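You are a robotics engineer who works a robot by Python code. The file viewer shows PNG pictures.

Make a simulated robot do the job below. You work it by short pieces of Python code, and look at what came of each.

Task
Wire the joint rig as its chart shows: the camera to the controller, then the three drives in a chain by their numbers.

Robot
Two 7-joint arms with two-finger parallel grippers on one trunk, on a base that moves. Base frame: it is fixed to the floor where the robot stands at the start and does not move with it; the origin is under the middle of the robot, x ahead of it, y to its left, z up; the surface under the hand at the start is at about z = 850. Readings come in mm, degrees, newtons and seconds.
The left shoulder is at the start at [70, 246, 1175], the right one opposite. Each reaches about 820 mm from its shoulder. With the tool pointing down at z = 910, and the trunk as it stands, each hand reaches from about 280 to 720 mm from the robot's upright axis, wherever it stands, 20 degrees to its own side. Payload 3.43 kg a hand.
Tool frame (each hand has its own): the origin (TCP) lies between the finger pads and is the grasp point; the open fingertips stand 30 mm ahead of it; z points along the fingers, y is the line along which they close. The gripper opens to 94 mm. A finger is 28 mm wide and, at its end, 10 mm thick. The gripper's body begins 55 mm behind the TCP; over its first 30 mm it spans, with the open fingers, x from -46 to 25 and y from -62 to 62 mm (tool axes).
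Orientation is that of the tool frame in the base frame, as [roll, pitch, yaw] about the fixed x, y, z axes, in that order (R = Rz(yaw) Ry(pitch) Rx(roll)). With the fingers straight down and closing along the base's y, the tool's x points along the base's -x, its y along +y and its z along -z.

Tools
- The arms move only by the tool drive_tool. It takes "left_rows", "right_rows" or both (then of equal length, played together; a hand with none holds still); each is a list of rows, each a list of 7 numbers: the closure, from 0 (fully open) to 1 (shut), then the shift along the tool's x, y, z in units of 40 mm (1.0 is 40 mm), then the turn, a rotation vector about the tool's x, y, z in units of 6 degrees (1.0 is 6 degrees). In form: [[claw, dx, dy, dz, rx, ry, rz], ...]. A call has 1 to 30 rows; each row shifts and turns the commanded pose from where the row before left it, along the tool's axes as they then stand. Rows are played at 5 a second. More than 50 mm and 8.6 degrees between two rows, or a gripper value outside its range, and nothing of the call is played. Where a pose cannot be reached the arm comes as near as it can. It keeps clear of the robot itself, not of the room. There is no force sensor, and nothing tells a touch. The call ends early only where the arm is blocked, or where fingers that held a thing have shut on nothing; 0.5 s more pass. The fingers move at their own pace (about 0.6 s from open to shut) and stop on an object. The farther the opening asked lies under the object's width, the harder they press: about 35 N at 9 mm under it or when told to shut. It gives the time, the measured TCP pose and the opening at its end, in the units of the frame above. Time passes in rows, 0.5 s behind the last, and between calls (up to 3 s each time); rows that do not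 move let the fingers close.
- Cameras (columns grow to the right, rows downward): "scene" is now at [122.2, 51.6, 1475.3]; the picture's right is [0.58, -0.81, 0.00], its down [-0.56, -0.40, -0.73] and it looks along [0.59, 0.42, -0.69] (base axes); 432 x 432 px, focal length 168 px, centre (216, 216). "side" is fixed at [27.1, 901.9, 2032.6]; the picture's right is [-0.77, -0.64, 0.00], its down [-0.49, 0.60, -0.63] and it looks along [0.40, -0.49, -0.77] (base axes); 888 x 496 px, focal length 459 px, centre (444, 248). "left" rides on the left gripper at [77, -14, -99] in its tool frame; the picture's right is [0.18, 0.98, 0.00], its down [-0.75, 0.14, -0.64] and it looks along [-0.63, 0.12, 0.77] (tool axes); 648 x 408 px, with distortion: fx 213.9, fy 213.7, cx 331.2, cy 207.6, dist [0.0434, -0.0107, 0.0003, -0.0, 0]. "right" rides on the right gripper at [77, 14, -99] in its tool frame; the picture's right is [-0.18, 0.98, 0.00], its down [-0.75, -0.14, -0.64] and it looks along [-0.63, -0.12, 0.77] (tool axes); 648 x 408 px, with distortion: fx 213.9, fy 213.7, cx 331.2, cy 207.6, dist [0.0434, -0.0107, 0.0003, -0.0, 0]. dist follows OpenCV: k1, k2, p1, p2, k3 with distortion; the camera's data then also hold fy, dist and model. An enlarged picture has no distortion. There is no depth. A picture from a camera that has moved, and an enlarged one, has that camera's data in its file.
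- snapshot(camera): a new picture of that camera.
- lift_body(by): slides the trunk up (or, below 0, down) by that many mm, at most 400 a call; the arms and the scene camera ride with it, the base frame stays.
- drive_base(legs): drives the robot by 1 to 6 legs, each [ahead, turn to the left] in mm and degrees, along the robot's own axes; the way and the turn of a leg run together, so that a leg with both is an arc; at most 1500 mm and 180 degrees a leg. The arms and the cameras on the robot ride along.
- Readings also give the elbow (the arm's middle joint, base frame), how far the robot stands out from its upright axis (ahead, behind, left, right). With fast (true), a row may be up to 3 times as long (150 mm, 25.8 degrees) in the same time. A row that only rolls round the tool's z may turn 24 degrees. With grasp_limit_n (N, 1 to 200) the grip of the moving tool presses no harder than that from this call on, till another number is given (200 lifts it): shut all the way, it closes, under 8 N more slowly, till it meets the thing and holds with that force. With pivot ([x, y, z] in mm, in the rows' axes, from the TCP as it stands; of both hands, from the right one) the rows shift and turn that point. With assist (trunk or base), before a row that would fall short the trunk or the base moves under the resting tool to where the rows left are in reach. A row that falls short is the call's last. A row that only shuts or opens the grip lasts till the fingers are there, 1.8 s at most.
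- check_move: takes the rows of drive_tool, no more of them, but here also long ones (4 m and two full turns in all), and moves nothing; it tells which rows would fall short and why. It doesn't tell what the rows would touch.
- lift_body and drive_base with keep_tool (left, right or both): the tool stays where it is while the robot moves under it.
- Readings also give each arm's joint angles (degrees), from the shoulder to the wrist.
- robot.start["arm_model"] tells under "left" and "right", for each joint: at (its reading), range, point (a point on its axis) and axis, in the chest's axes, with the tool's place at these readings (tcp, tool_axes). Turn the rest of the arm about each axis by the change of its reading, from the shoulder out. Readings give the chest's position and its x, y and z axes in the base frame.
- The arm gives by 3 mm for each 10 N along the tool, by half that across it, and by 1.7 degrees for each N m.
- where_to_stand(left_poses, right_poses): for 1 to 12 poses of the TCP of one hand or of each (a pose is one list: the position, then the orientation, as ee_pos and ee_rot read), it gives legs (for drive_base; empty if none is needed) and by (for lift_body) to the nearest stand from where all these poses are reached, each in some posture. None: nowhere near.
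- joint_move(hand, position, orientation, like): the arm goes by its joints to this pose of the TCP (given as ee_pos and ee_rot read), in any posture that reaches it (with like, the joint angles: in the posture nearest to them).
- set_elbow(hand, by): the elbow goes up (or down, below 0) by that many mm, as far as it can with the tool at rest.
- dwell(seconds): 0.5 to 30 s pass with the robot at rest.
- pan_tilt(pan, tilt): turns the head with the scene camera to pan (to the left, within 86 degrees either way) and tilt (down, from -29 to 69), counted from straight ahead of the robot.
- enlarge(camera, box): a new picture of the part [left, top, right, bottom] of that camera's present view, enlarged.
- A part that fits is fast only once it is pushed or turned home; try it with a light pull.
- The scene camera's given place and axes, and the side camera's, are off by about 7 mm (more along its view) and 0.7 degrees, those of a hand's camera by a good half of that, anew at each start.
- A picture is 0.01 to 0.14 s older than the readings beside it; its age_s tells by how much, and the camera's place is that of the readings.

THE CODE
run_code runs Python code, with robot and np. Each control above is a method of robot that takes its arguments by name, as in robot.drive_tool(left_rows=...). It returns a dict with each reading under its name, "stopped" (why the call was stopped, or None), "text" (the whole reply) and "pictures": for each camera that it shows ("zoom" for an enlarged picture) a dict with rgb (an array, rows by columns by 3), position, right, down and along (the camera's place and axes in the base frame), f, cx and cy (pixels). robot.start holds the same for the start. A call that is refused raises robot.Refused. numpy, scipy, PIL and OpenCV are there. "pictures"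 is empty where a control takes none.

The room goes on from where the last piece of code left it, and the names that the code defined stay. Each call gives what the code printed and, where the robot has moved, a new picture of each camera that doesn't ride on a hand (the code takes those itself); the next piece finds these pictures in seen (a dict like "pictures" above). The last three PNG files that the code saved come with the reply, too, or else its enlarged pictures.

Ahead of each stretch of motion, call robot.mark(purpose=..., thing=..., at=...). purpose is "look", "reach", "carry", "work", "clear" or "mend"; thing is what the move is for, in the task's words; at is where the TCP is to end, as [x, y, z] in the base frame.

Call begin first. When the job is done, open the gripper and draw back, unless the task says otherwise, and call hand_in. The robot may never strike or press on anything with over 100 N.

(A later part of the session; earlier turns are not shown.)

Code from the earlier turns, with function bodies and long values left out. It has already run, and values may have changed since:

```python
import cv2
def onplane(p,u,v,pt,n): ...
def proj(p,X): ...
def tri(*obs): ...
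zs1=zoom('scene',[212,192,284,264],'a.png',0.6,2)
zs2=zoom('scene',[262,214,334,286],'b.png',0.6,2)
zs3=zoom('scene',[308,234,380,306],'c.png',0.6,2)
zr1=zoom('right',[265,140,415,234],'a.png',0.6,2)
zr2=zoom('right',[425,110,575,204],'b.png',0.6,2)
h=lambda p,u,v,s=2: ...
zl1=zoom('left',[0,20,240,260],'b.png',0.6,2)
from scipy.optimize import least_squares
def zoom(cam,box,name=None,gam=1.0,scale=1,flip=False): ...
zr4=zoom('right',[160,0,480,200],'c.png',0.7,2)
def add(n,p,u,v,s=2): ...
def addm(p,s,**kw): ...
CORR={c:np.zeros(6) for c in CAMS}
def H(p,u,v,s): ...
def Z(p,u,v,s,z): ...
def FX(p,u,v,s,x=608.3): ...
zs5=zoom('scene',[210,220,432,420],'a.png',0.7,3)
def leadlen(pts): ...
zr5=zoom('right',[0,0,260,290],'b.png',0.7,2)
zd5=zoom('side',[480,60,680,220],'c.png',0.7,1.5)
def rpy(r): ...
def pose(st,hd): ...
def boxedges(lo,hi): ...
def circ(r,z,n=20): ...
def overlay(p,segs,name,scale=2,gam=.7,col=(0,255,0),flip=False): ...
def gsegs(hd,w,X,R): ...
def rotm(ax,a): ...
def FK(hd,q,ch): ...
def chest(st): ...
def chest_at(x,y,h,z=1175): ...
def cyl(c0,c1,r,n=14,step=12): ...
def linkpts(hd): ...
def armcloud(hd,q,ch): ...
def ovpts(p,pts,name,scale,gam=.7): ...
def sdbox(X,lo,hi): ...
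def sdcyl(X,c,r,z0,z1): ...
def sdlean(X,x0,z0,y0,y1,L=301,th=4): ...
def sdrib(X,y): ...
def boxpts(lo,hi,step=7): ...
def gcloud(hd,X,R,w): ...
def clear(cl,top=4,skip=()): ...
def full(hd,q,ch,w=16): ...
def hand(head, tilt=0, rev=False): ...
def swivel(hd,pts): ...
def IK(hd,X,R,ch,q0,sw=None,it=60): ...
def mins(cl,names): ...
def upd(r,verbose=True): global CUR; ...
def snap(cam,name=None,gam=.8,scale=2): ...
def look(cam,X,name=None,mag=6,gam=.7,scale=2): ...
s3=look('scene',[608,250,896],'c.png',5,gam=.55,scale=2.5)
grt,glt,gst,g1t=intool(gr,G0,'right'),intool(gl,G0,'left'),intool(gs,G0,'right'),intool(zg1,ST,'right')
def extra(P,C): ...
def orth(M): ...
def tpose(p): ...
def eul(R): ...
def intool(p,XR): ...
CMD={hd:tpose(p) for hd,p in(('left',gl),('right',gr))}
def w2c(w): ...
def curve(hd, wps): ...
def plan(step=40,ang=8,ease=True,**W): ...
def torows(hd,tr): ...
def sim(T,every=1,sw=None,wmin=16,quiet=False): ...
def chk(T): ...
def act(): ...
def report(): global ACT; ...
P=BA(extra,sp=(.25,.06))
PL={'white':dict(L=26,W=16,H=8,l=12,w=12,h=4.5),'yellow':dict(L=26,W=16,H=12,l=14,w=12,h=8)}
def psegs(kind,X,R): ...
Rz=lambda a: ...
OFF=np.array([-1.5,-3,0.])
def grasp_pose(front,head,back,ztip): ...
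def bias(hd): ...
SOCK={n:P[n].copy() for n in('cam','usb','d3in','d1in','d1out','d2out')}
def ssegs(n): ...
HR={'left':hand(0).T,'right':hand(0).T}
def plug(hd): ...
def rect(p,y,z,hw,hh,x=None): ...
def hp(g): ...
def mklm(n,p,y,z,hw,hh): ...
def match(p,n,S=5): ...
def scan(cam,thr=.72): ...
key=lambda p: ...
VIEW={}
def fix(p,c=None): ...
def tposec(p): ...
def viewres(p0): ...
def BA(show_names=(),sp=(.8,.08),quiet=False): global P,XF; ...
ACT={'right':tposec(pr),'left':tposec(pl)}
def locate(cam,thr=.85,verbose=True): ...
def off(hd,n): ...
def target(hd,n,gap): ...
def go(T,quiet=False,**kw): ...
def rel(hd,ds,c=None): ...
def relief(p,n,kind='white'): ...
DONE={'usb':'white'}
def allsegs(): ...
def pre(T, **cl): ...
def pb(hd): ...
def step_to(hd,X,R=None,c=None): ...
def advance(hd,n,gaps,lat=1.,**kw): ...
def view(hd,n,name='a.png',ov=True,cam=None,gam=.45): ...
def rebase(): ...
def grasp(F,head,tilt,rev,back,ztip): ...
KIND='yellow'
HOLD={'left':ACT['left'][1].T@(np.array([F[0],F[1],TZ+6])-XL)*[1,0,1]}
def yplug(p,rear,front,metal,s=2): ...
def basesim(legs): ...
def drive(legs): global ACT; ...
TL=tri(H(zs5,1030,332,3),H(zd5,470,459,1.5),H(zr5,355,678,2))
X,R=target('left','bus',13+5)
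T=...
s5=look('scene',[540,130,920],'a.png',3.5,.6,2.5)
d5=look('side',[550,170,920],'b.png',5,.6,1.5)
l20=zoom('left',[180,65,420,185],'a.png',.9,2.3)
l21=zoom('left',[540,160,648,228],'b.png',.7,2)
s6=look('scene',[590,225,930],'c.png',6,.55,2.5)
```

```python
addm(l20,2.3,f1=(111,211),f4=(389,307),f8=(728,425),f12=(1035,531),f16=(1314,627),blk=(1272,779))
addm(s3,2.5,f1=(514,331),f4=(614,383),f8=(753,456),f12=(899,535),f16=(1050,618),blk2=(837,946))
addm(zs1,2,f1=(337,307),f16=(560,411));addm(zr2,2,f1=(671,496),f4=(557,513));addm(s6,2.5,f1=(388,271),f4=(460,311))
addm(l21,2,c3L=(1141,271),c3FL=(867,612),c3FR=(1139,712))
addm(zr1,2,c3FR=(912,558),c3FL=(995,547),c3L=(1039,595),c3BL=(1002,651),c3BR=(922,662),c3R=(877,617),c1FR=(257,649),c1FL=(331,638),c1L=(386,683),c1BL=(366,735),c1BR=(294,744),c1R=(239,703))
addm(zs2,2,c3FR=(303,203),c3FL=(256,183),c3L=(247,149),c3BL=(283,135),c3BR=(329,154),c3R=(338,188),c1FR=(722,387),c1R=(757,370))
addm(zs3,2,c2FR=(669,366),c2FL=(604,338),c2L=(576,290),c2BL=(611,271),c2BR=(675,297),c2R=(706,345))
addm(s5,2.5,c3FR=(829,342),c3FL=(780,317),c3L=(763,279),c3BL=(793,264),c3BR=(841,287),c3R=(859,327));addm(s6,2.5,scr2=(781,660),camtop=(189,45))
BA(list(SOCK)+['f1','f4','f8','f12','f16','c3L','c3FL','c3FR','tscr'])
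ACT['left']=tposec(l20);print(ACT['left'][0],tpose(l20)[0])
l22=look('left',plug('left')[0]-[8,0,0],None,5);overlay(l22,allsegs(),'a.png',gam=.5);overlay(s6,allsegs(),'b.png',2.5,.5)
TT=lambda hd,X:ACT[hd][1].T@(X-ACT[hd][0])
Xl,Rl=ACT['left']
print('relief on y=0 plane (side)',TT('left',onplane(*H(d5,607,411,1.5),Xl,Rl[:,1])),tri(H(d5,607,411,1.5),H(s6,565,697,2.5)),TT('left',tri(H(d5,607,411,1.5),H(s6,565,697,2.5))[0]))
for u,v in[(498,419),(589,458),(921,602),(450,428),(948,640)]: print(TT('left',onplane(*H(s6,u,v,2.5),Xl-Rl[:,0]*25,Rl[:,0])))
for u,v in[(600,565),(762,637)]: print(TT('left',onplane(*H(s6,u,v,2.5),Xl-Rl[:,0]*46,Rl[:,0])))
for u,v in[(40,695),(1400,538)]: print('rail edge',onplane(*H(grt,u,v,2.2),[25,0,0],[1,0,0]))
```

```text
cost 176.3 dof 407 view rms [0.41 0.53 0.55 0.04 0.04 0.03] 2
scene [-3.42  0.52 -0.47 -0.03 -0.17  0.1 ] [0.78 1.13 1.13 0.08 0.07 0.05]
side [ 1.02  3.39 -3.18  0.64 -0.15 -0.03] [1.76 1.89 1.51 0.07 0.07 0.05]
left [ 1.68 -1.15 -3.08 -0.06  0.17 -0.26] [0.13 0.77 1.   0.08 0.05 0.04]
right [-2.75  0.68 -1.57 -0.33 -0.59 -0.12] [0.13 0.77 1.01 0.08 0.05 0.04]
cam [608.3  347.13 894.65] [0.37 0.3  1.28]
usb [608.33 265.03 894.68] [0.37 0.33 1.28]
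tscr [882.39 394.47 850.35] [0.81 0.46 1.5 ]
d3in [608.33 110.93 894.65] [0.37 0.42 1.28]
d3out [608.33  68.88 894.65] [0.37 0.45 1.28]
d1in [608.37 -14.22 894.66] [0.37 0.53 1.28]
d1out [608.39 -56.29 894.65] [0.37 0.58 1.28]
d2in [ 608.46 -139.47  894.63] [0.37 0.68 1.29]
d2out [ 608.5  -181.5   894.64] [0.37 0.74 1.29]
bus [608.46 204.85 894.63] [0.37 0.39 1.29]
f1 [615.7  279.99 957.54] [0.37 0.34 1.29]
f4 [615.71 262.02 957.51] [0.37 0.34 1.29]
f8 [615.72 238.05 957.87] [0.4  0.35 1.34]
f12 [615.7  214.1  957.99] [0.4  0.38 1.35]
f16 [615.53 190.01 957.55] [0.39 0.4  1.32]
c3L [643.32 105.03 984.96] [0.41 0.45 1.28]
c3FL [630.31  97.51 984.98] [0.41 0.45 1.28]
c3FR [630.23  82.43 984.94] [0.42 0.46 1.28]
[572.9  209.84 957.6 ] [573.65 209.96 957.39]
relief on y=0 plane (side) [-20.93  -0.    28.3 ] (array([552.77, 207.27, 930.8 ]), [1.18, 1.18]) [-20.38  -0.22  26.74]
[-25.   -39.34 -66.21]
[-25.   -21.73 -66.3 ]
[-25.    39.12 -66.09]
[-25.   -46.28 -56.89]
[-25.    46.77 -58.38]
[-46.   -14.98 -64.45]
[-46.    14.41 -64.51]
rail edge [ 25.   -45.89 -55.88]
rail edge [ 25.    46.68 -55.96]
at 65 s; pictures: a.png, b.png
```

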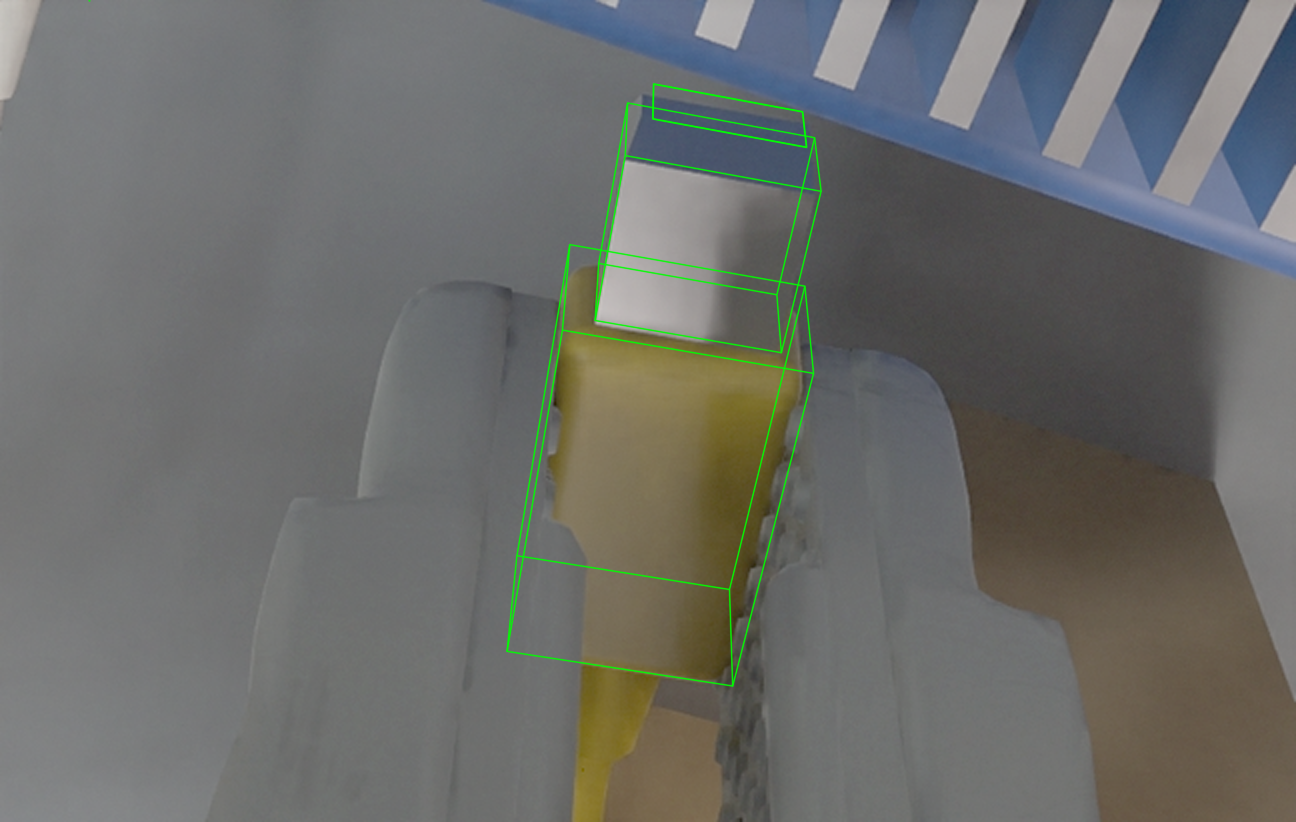

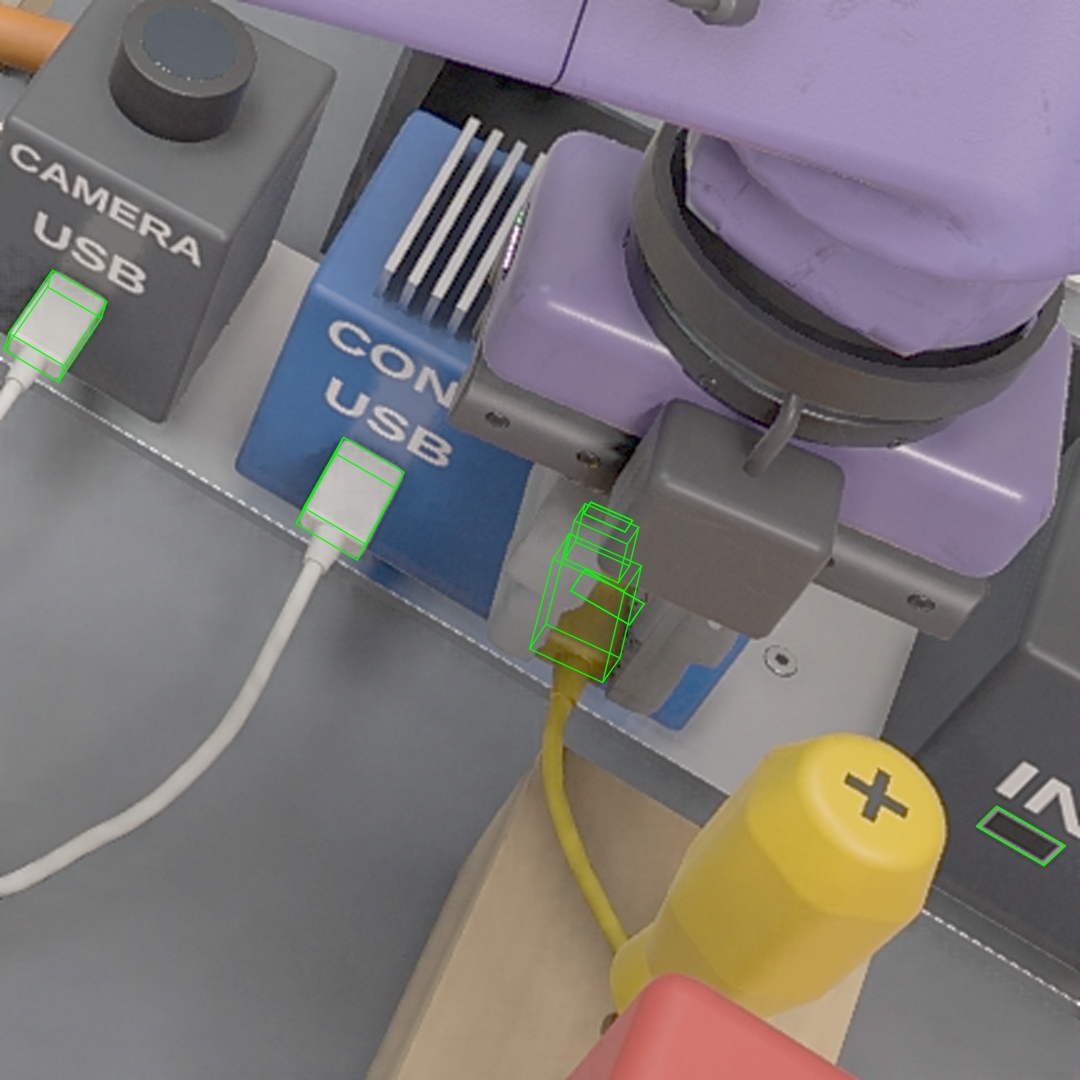

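```python
TZ=850.1
X,e=tri(H(l22,604,750,2),H(s6,565,697,2.5));print(TT('left',X),e)
def rectz(p,X,hw,res=.08):
    g=np.arange(-round(hw/res),round(hw/res)+1)*res;Xg,Yg=np.meshgrid(g,g);W=np.stack([Xg.ravel(),Yg.ravel(),0*Xg.ravel()],1)+X
    uv=proj(fix(p),W)-.5;Hh,Ww=p['rgb'].shape[:2];ok=((uv>=0)&(uv<=[Ww-1,Hh-1])).all(1).mean()
    return cv2.remap(p['rgb'][:,:,0].astype(np.float32),uv[:,0].reshape(Xg.shape).astype(np.float32),uv[:,1].reshape(Xg.shape).astype(np.float32),cv2.INTER_CUBIC,borderMode=cv2.BORDER_REPLICATE),ok
g=np.arange(-30,31)*.08;Xg,Yg=np.meshgrid(g,g)
TFIN=cv2.GaussianBlur(((Xg>0)&(abs(Yg)<1.1)).astype(np.float32),(0,0),1.2);TSCR=cv2.GaussianBlur((np.hypot(Xg,Yg)>1.0).astype(np.float32),(0,0),1.2)[10:-10,10:-10]
TOP={'f%d'%k:(np.array([615.68,P['f1'][1]-6*(k-1),957.56]),TFIN) for k in(1,3,5,7,9,11,13,15,16)}
def locate_top(cam,thr=.85):
    p=snap(cam);q=fix(p);zs=[];ob=[]
    for n,(X,t) in TOP.items():
        u,v=proj(q,X)[0];D=X-q['position']
        if D@q['along']<.45*np.linalg.norm(D) or not(12<u<636 and 12<v<250): continue
        z=next((z for z in zs if rectz(z,X,5)[1]>.999),None)
        if z is None: z=look(cam,X,None,3);zs.append(z)
        g,ok=rectz(z,X,5);m=cv2.matchTemplate(g,t,cv2.TM_CCOEFF_NORMED);i,j=np.unravel_index(m.argmax(),m.shape)
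        if m[i,j]>thr: ob.append((n,z,X,proj(fix(z),X+np.array([j-(m.shape[1]-1)/2,i-(m.shape[0]-1)/2,0])*.08)[0]))
    f=lambda c:np.concatenate([(proj(fix(z,CORR[cam]+c),X)[0]-uv)/.7 for n,z,X,uv in ob]+[c/[.8,.8,.8,.06,.06,.06]])
    s=least_squares(f,np.zeros(6));s=least_squares(f,s.x,loss='soft_l1',f_scale=2);VIEW[key(p)]=s.x
    ACT[cam]=tposec(p);print('  top',cam,[o[0] for o in ob],'rms px %.2f'%(.7*s.fun[:-6].std()),'true',ACT[cam][0],'vs given',ACT[cam][0]-tpose(p)[0],'bias',bias(cam));return p
locate_top('left')
X,R=target('left','bus',13+3.5)
T=plan(step=22,left=[([574,220,940],hand(3,0,True),None),([574,219,924],hand(1,0,True),None),(X,R,None)],
 right=[([566,-40,1055],hand(-33,7),None),([563,-5,1025],hand(-14,7),None),([560,20,1005],hand(0,7),None)])
for hd in T: T[hd].append(T[hd][-1])
sim(T,2)
r=go(T)
locate_top('left');off('left','bus');locate('right');locate('scene')
z1=view('left','bus','a.png',cam='scene');z2=look('right',plug('left')[0]-[20,0,0],None,5);overlay(z2,allsegs(),'b.png',2,.5);d5=look('side',[550,170,920],'c.png',6,.6,1.5)
```

```text
[-19.68   0.33  25.76] [0.19, 0.19]
  top left ['f1', 'f3', 'f5', 'f7', 'f9', 'f11', 'f13', 'f16'] rms px 0.39 true [573.06 209.7  957.6 ] vs given [-0.58 -0.27  0.2 ] bias [ 0.06 -0.3   1.6 ]
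 0 | l [573 214 952] e0 j7 -72 sw 89 [(8.3, 'fing', 'block'), (17.7, 'fing', 'ctrl')] | r [ 568  -59 1071] e0 j7 -114 sw 52 [(51.8, 'body', 'poster'), (69.2, 'fing', 'd1')] | arms 141
 2 | l [574 220 939] e0 j7 -76 sw 90 [(8.2, 'fing', 'block'), (18.5, 'fing', 'ctrl')] | r [ 566  -38 1053] e0 j7 -122 sw 52 [(52.6, 'fing', 'd1'), (69.2, 'body', 'poster')] | arms 149
 4 | l [574 219 926] e0 j7 -79 sw 91 [(7.8, 'fing', 'block'), (19.0, 'fing', 'ctrl')] | r [ 564  -11 1030] e0 j7 -130 sw 52 [(42.6, 'fing', 'd1'), (67.3, 'fing', 'd3')] | arms 137
 6 | l [575 210 921] e0 j7 -80 sw 91 [(8.1, 'fing', 'block'), (18.8, 'body', 'ysd')] | r [ 561   14 1009] e0 j7 -138 sw 51 [(38.8, 'fing', 'd1'), (40.0, 'fing', 'd3')] | arms 106
 8 | l [575 205 921] e0 j7 -80 sw 91 [(8.4, 'fing', 'block'), (16.3, 'body', 'ysd')] | r [ 560   20 1005] e0 j7 -140 sw 51 [(36.5, 'fing', 'd1'), (37.1, 'fing', 'd3')] | arms 95
stopped: None t 67.0 base [86.4, 190.1, 2.1] chest [84.5, 193.0, 1176.1]
  left [574.9, 205.3, 920.9] [-180.0, 0.0, 0.0] w 14.7 q [84.1, 16.3, 86.8, 86.8, -63.6, -102.4, -79.1] sw 91
  right [559.5, 20.8, 1004.4] [-179.9, 6.9, -179.9] w 14.9 q [138.3, 39.0, 37.9, 116.3, 92.6, 68.5, -140.5] sw 51
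  act left [575.34 205.73 921.16] err [0.37 1.07 0.22] rot err [ 0.05 -0.1   0.26] [(9.1, 'fing', 'block'), (16.7, 'body', 'ysd')]
  act right [ 558.49   21.35 1005.92] err [-1.51  1.35  0.92] rot err [ 0.01  0.09 -0.05] [(35.7, 'fing', 'd1'), (36.5, 'fing', 'd3')]
  top left ['f3', 'f5', 'f9', 'f11', 'f13', 'f15', 'f16'] rms px 0.26 true [574.76 204.82 921.7 ] vs given [-0.58 -0.9   0.55] bias [-0.21  0.17  0.77]
  tip-socket [-3.67  0.34  0.82] body gap 16.67 plug rot [ 0.04 -0.09  0.29]
  loc right ['d3in', 'd1out', 'd2out', 'd2in', 'd3out', 'Ld3in', 'Ld3out', 'Ld1out', 'Ld2in', 'Ld2out', 'N3', 'N2'] rms px 0.28 sd [0.19 0.24 0.08]
  true right [ 559.27   20.63 1004.24] vs given [ 0.78 -0.72 -1.68] bias [-0.73  0.63 -0.76]
  loc scene ['d3in', 'd2in', 'd3out', 'Ld3in', 'Ld3out', 'Lcam', 'Lusb', 'N3', 'Ca', 'Cb', 'Ka'] rms px 0.03 sd [0.45 0.55 0.45]
at 67 s; pictures: scene, side, a.png, b.png, c.png
```

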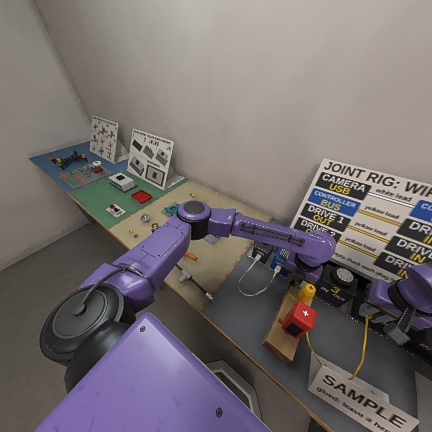

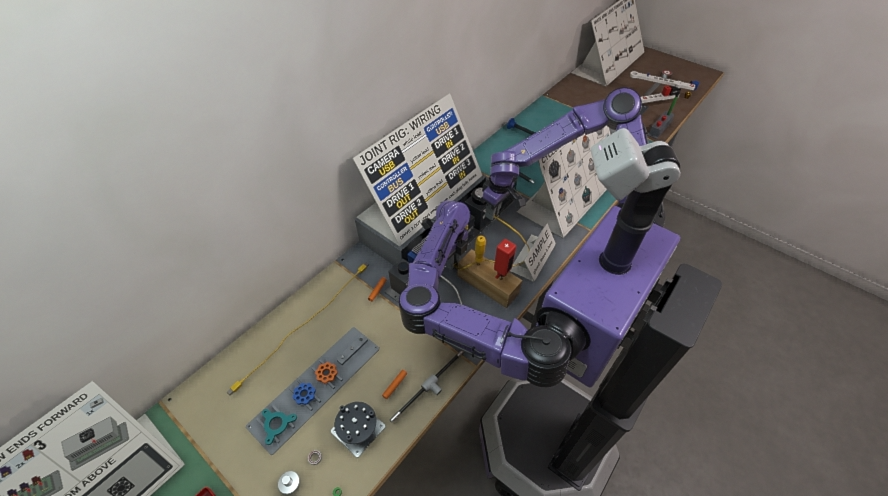

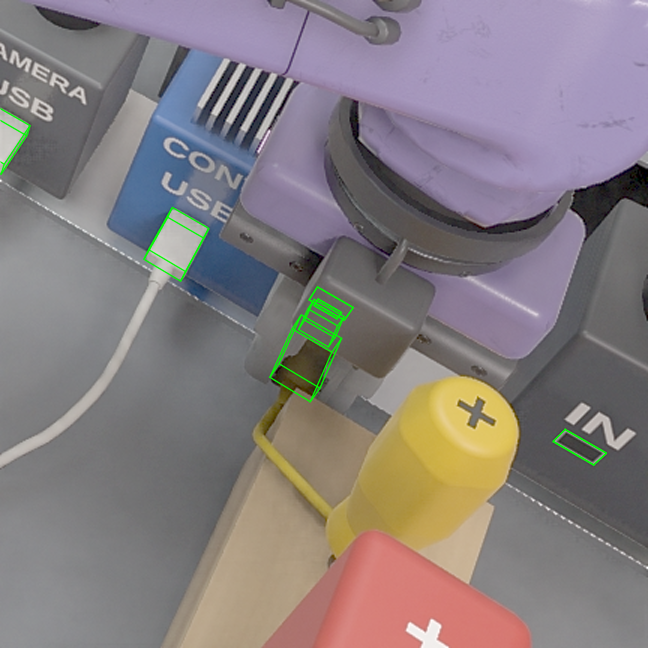

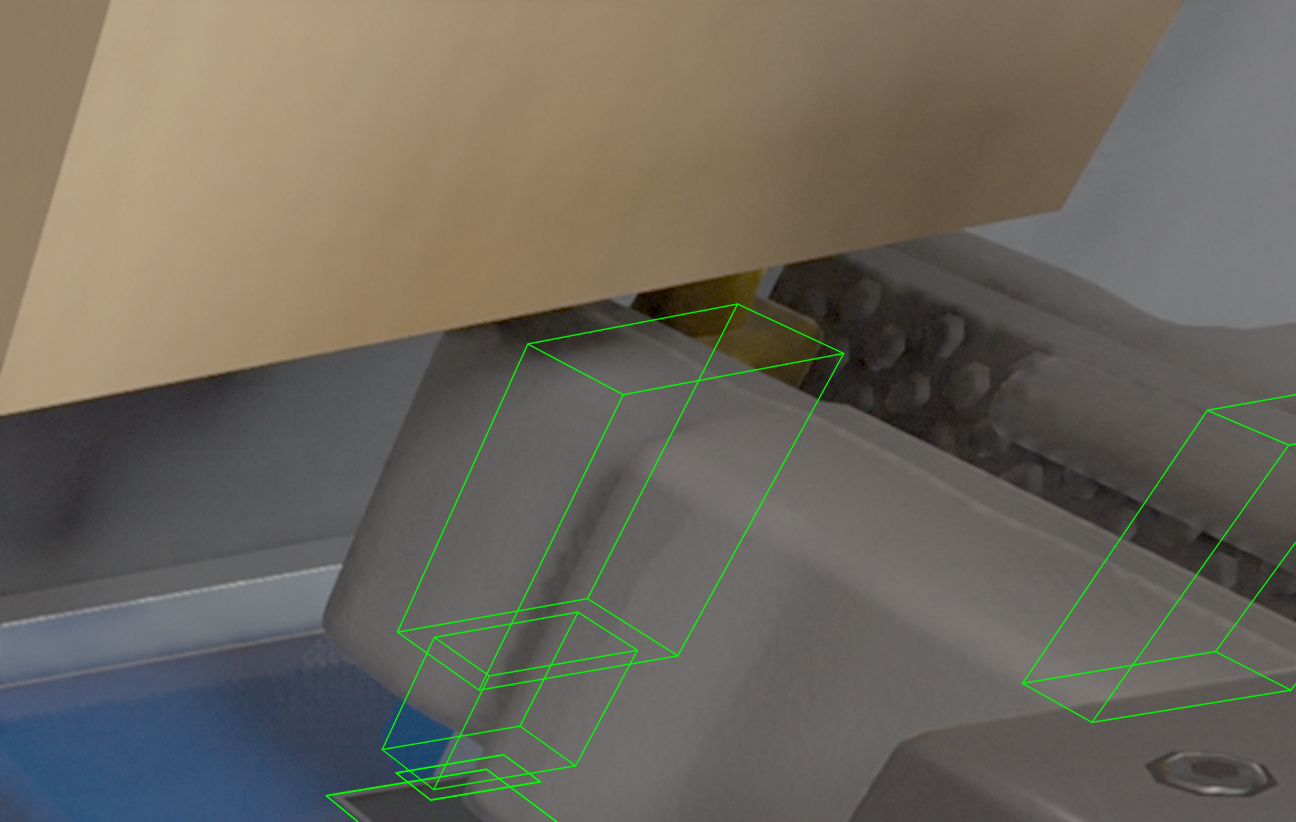

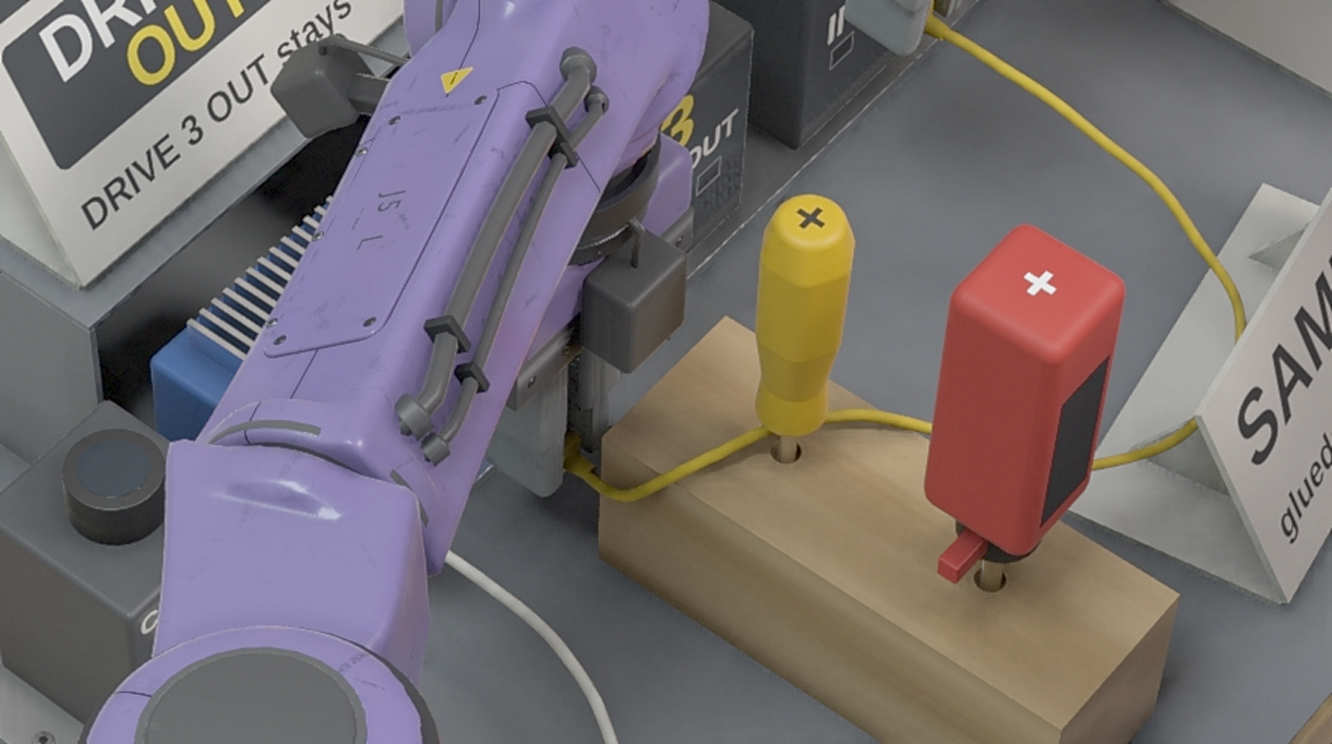

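```python
PL['yellow']['L']=26;HOLD['left']=np.array([16.8,-.2,26.5])
REV={'left':True,'right':False}
def loc(hd): return locate_top(hd) if REV[hd] else locate(hd)
def advance(hd,n,gaps,lat=1.,**kw):
    X,R=plug(hd);d=X+R[:,0]*PL[KIND]['l']*.7-SOCK[n];g0=SOCK[n][0]-X[0]
    r=go({hd:rel(hd,[[g0-g,-d[1]*lat,-d[2]*lat] for g in gaps])},quiet=True,**kw)
    loc(hd);off(hd,n)
robot.mark(purpose='work',thing='yellow lead, controller BUS',at=list(map(float,target('left','bus',0)[0])))
advance('left','bus',[14.5,11.5,7.5]);locate('right',verbose=False);z=view('left','bus',cam='right')
```

```text
t 68.0 [('left', [583.8, 205.4, 921.4], 14.7)]
  top left ['f3', 'f5', 'f9', 'f11', 'f16'] rms px 0.24 true [582.08 204.42 921.79] vs given [-0.93 -0.79  1.06] bias [-2.25  0.09  1.47]
  tip-socket [ 3.43 -0.13  0.68] body gap 9.57 plug rot [ 0.04 -0.03  0.15]
at 68 s; pictures: scene, side, a.png
```

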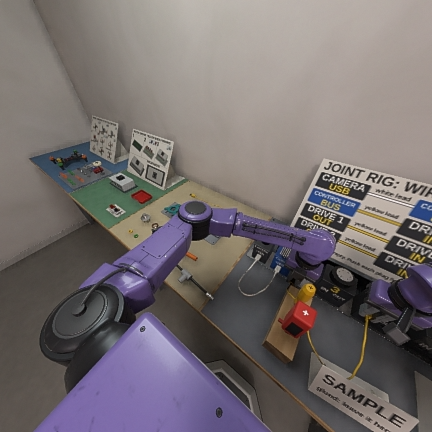

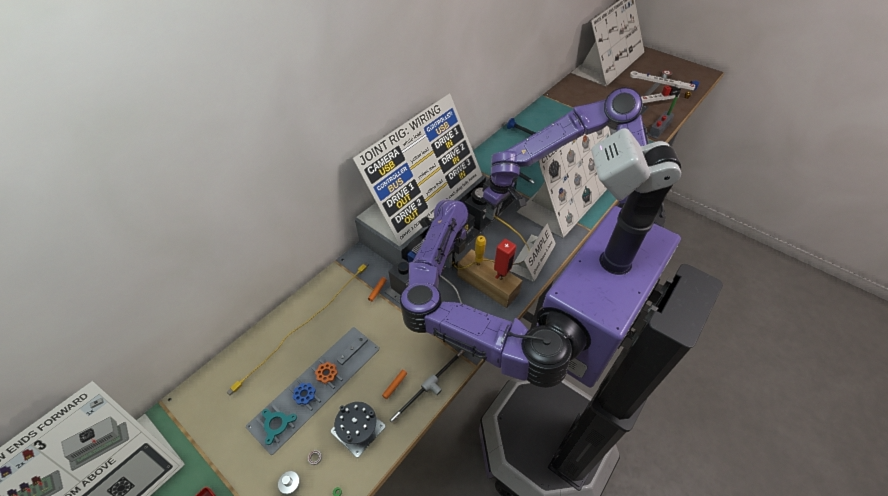

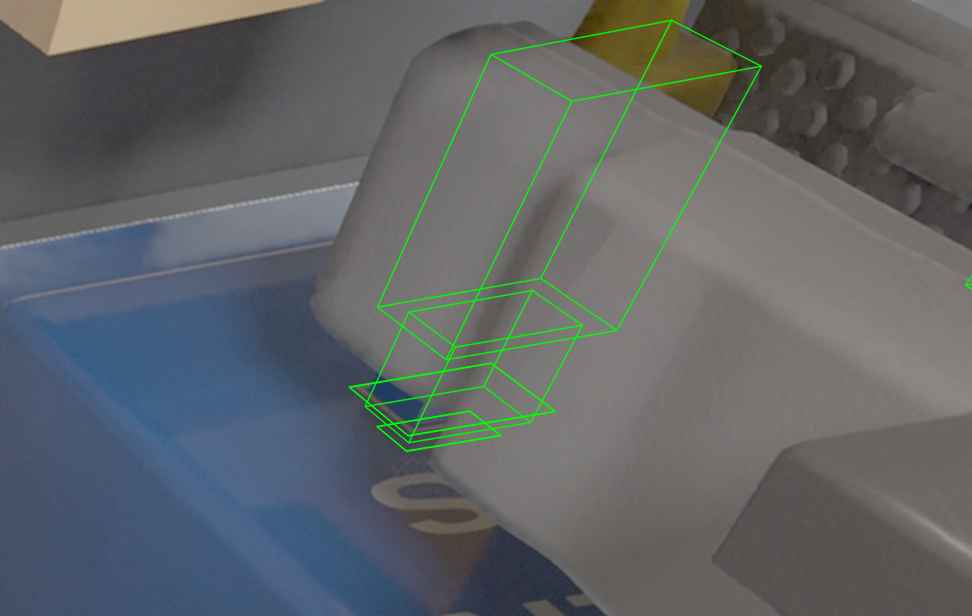

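```python
advance('left','bus',[6.5,3.5,0.5],lat=.5)
g=SOCK['bus'][0]-plug('left')[0][0]
if g<5: advance('left','bus',[g-2,g-4],lat=0)
locate('right',verbose=False);z=view('left','bus',cam='right')
```

```text
t 69.1 [('left', [589.5, 203.9, 922.1], 14.7)]
  top left ['f1', 'f3', 'f5', 'f9', 'f11'] rms px 0.28 true [588.04 204.64 922.07] vs given [ 0.15  0.37 -1.15] bias [-5.35  0.24  2.09]
  tip-socket [9.1  0.07 0.63] body gap 3.90 plug rot [-0.01  0.6   0.17]
t 69.9 [('left', [592.7, 205.5, 921.1], 14.7)]
  top left ['f1', 'f3', 'f5', 'f9', 'f11'] rms px 2.81 true [592.34 204.51 922.12] vs given [-0.75 -0.5   0.65] bias [-5.06  0.11  2.14]
  tip-socket [13.47 -0.07  0.75] body gap -0.47 plug rot [0.02 0.44 0.11]
at 70 s; pictures: scene, side, a.png
```

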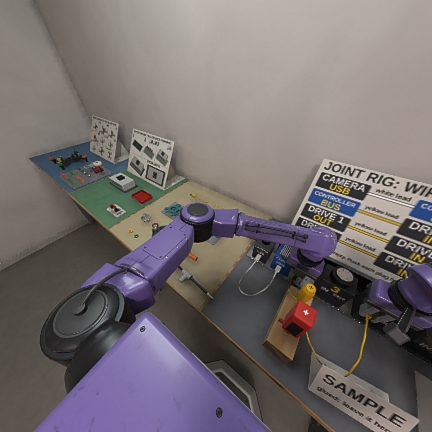

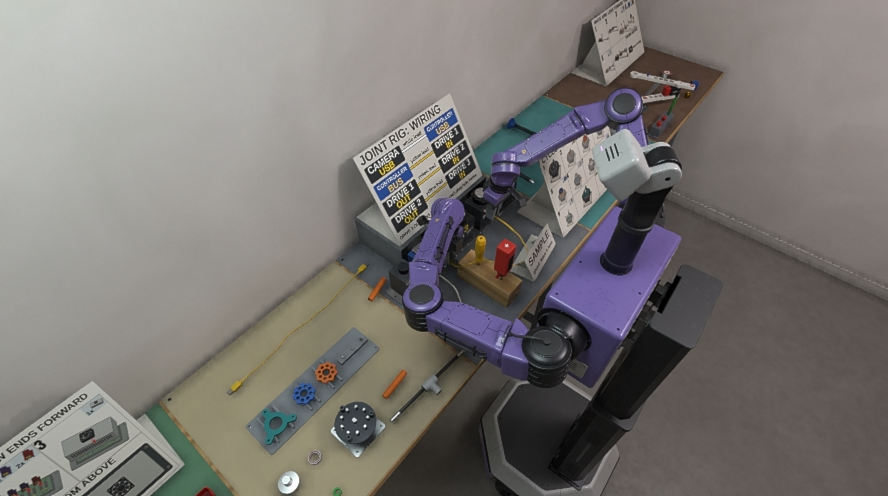

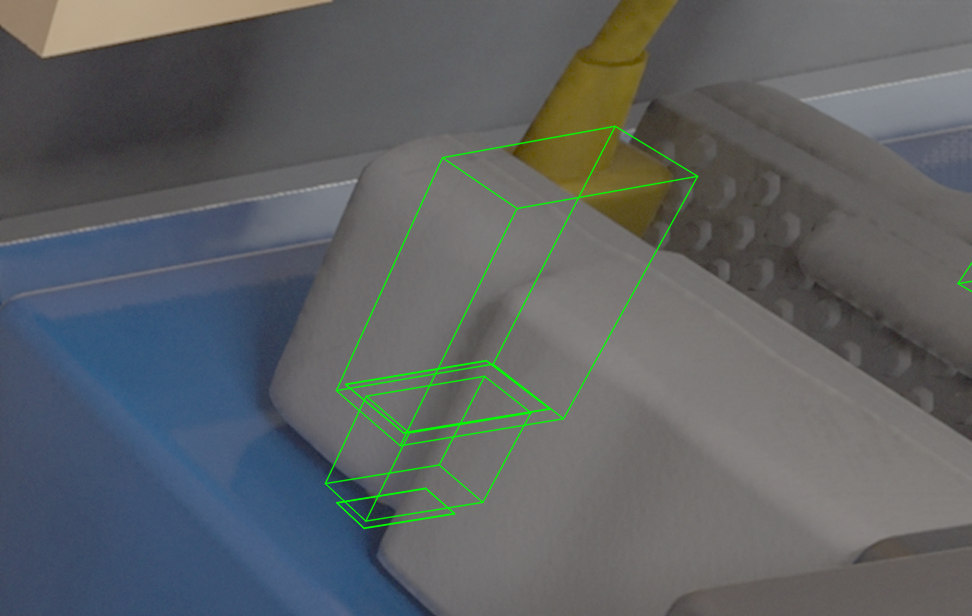

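```python
g=SOCK['bus'][0]-plug('left')[0][0]
advance('left','bus',[g-1.2,g-2.2],lat=0)
locate('right',verbose=False);z=view('left','bus',cam='right')
```

```text
t 70.4 [('left', [592.8, 205.4, 921.1], 14.7)]
  top left ['f3', 'f5', 'f9', 'f11'] rms px 2.98 true [592.31 204.45 922.22] vs given [-0.92 -0.47  0.74] bias [-7.29  0.05  2.24]
  tip-socket [13.39 -0.04  0.8 ] body gap -0.39 plug rot [0.14 0.55 0.17]
at 70 s; pictures: scene, side, a.png
```

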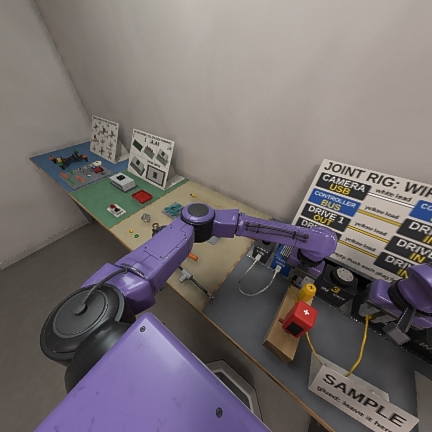

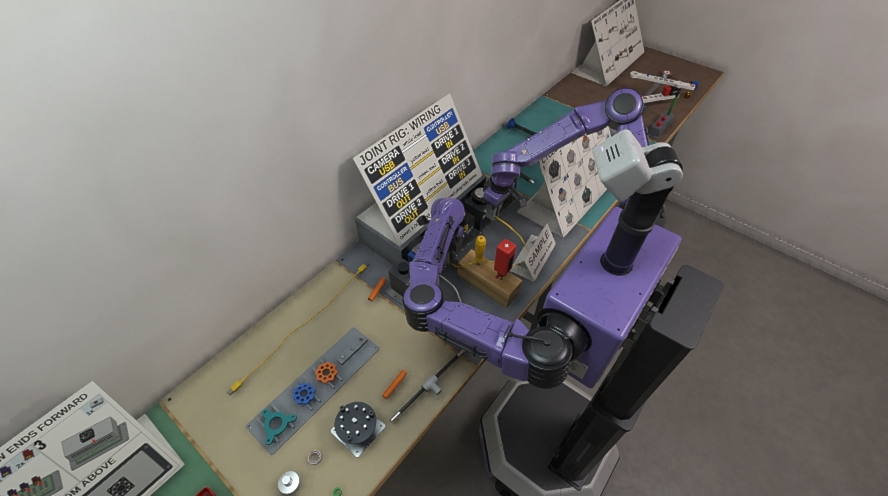

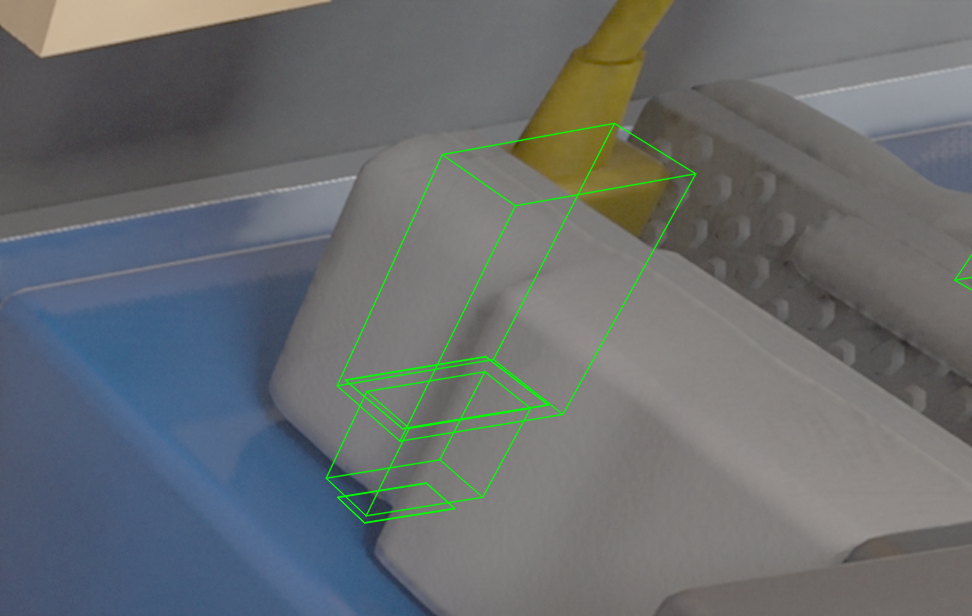

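```python
def tug(hd,n,ease,pull=5.5):
    x0=ACT[hd][0].copy()
    go({hd:rel(hd,[[-ease*.55,0,0],[-ease,0,0]])},quiet=True)
    go({hd:rel(hd,[[-pull*k/4,0,0] for k in(.6,1.8,3,4)])},quiet=True,grasp_limit_n=2)
    loc(hd);print('hand moved',ACT[hd][0]-x0);DONE[n]=KIND;return HOLD.pop(hd)
hl=tug('left','bus',8.5)
locate('right',verbose=False);z=view('left','bus',cam='right')
r20=look('right',plug('right')[0]-[12,0,0],None,5);overlay(r20,allsegs(),'b.png',2,.5)
locate('scene',verbose=False);s7=look('scene',plug('right')[0]-[12,0,0],None,6);overlay(s7,allsegs(),'c.png',2.5,.5)
```

```text
t 71.3 [('left', [592.4, 205.4, 920.8], 14.7)]
t 72.4 [('left', [588.6, 204.1, 920.9], 15.8)]
  top left ['f1', 'f3', 'f5', 'f9', 'f11'] rms px 0.13 true [588.19 204.43 920.45] vs given [-0.79 -0.5   0.45] bias [2.6  0.03 0.47]
hand moved [-4.11 -0.02 -1.77]
at 72 s; pictures: scene, side, a.png, b.png, c.png
```

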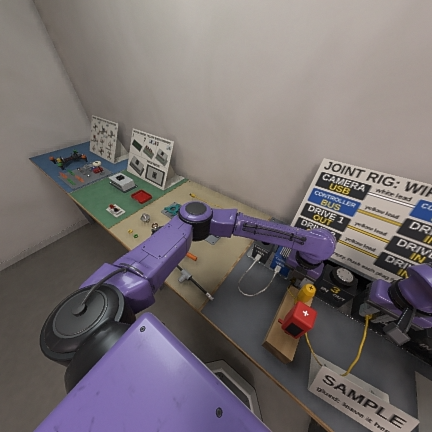

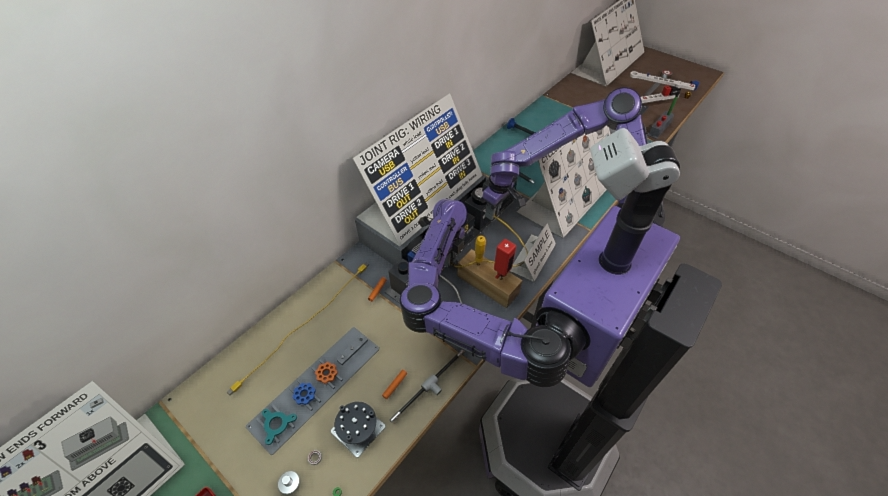

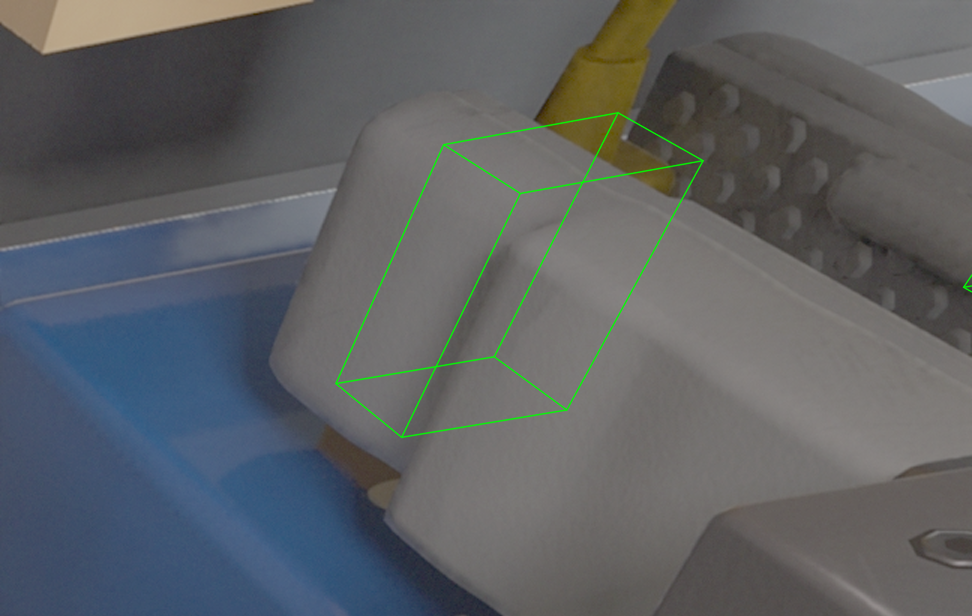

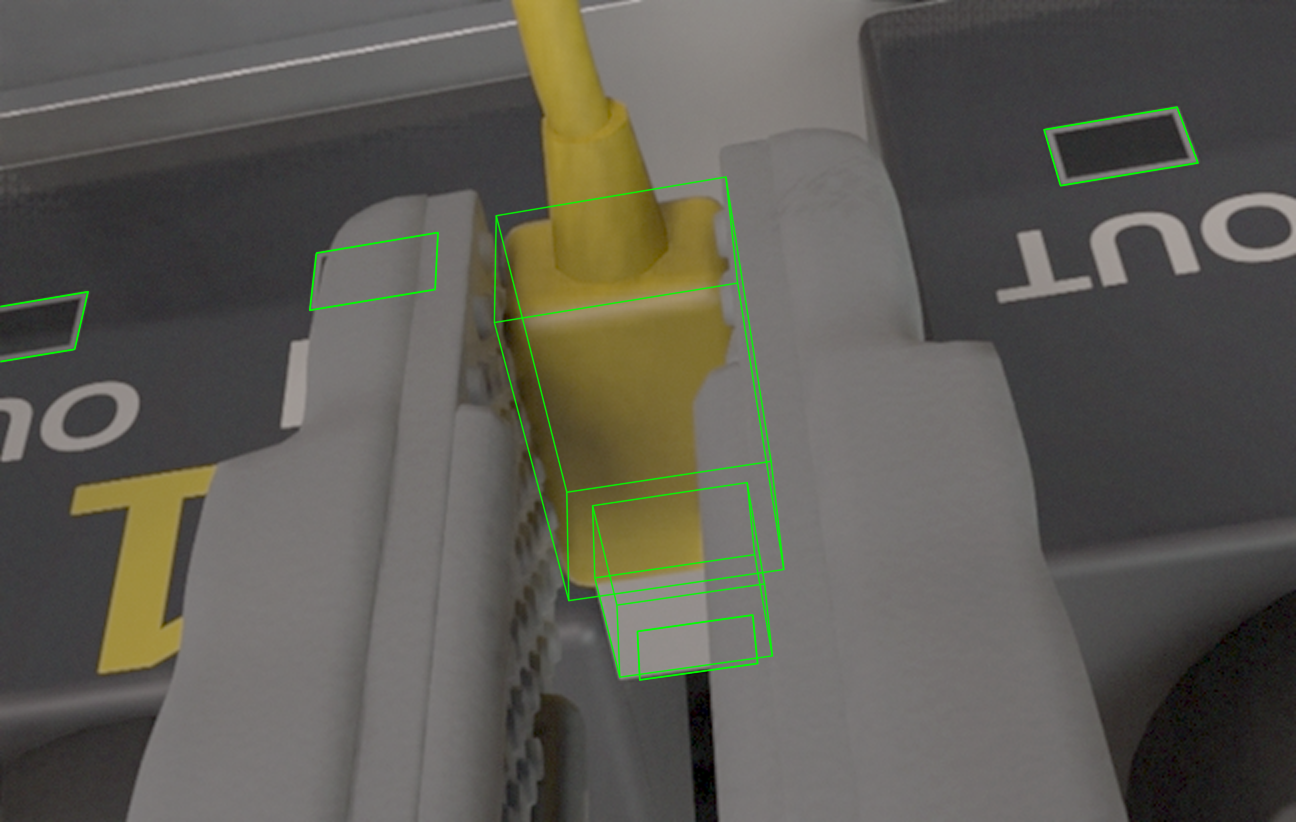

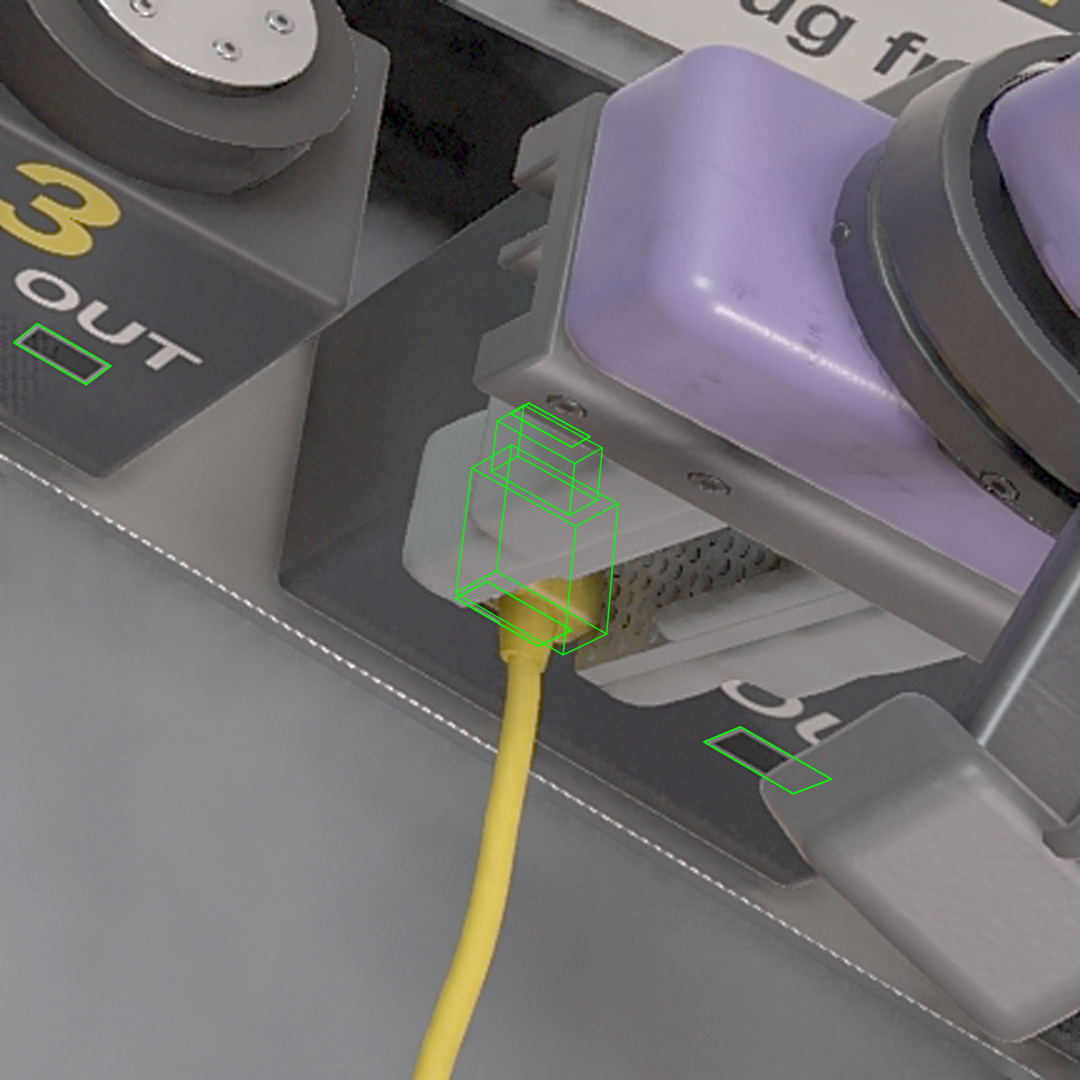

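```python
X,e=tri(H(r20,584,112,2),H(s7,523,660,2.5));re_=TT('right',X);print(re_,e,'front from relief',re_+HR['right'][:,0]*36)
HOLD['right']=np.array([-15.9,.25,30.4])
X,R=target('right','d1in',13+4)
c0=CMD['left'][0]
T=pre(plan(step=36,left=[(c0+[-5,0,50],None,None),([578,235,1030],hand(15,2,True),None),([565,380,1100],hand(75,7,True),None)],
 right=[([560,12,990],None,None),([562,-6,955],None,None),(X,R,None)]),left=w2c(30))
for hd in T: T[hd].append(T[hd][-1])
sim(T,2)
robot.mark(purpose='carry',thing='yellow lead, drive 1 IN',at=list(map(float,X)))
r=go(T,grasp_limit_n=200)
locate('right');off('right','d1in');z=view('right','d1in');locate('scene',verbose=False);s8=look('scene',[570,110,900],None,3.5);overlay(s8,allsegs(),'b.png',2.5,.55)
```

```text
[19.32  0.24 26.36] [0.47, 0.47] front from relief [-16.41   0.24  30.75]
 0 | l [586 204 920] e0 j7 -81 sw 91 [(7.9, 'fing', 'ctrl'), (18.1, 'body', 'ctrl')] | r [ 560   20 1005] e0 j7 -141 sw 51 [(36.5, 'fing', 'd1'), (37.1, 'fing', 'd3')] | arms 97
 2 | l [580 205 973] e0 j7 -77 sw 90 [(13.0, 'fing', 'ctrl'), (21.2, 'body', 'ysd')] | r [560  11 989] e0 j7 -140 sw 52 [(30.5, 'fing', 'd1'), (34.2, 'fing', 'd3')] | arms 97
 4 | l [ 578  231 1024] e0 j7 -63 sw 86 [(40.4, 'fing', 'ctrl'), (53.4, 'body', 'ysd')] | r [562  -5 958] e0 j7 -139 sw 52 [(28.5, 'fing', 'd1'), (41.3, 'fing', 'd3')] | arms 136
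 6 | l [ 575  264 1052] e0 j7 -50 sw 82 [(66.5, 'fing', 'ctrl'), (82.2, 'fing', 'camera')] | r [564 -10 944] e0 j7 -138 sw 51 [(26.3, 'fing', 'd1'), (38.3, 'body', 'd1')] | arms 176
 8 | l [ 572  300 1069] e0 j7 -37 sw 79 [(83.9, 'fing', 'ctrl'), (87.8, 'fing', 'camera')] | r [566 -12 936] e0 j7 -138 sw 51 [(23.9, 'fing', 'd1'), (30.3, 'body', 'd1')] | arms 216
10 | l [ 569  336 1083] e0 j7 -25 sw 77 [(91.3, 'fing', 'camera'), (102.9, 'fing', 'ctrl')] | r [569 -13 930] e0 j7 -138 sw 51 [(21.4, 'fing', 'd1'), (23.6, 'body', 'd1')] | arms 252
12 | l [ 566  372 1097] e0 j7 -14 sw 74 [(105.8, 'fing', 'camera'), (130.9, 'fing', 'ctrl')] | r [571 -14 924] e0 j7 -137 sw 51 [(17.7, 'body', 'd1'), (18.9, 'fing', 'd1')] | arms 289
14 | l [ 565  380 1100] e0 j7 -11 sw 74 [(109.3, 'fing', 'camera'), (138.3, 'fing', 'ctrl')] | r [572 -14 923] e0 j7 -137 sw 51 [(16.4, 'body', 'd1'), (18.4, 'fing', 'd1')] | arms 298
stopped: None t 76.2 base [86.4, 190.1, 2.1] chest [82.7, 192.3, 1175.6]
  left [565.6, 380.7, 1100.2] [-179.8, -6.8, 75.1] w 30.1 q [118.9, 41.5, 73.9, 102.5, -35.5, -114.9, -11.3] sw 74
  right [571.8, -14.4, 921.1] [-179.9, 6.9, 180.0] w 14.9 q [128.7, 40.8, 32.7, 113.2, 86.0, 58.5, -137.7] sw 51
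  act left [ 565.97  379.81 1099.19] err [ 0.97 -0.19 -0.81] rot err [-0.05  0.14  0.12] [(109.1, 'fing', 'camera'), (137.9, 'fing', 'ctrl')]
  act right [571.57 -16.06 923.93] err [-0.31 -1.59  1.03] rot err [-0.    0.15 -0.1 ] [(15.9, 'body', 'd1'), (17.9, 'fing', 'd1')]
  loc right ['d3in', 'd2out', 'd2in', 'd3out', 'Ld3in', 'Ld3out', 'Ld2in', 'Ld2out', 'N3', 'N2'] rms px 0.53 sd [0.16 0.18 0.03]
  true right [572.56 -15.82 923.37] vs given [ 0.99  0.24 -0.56] bias [ 0.67 -1.35  0.48]
  tip-socket [-3.35 -1.4   0.45] body gap 16.35 plug rot [-0.02  0.04 -0.07]
at 76 s; pictures: scene, side, a.png, b.png
```

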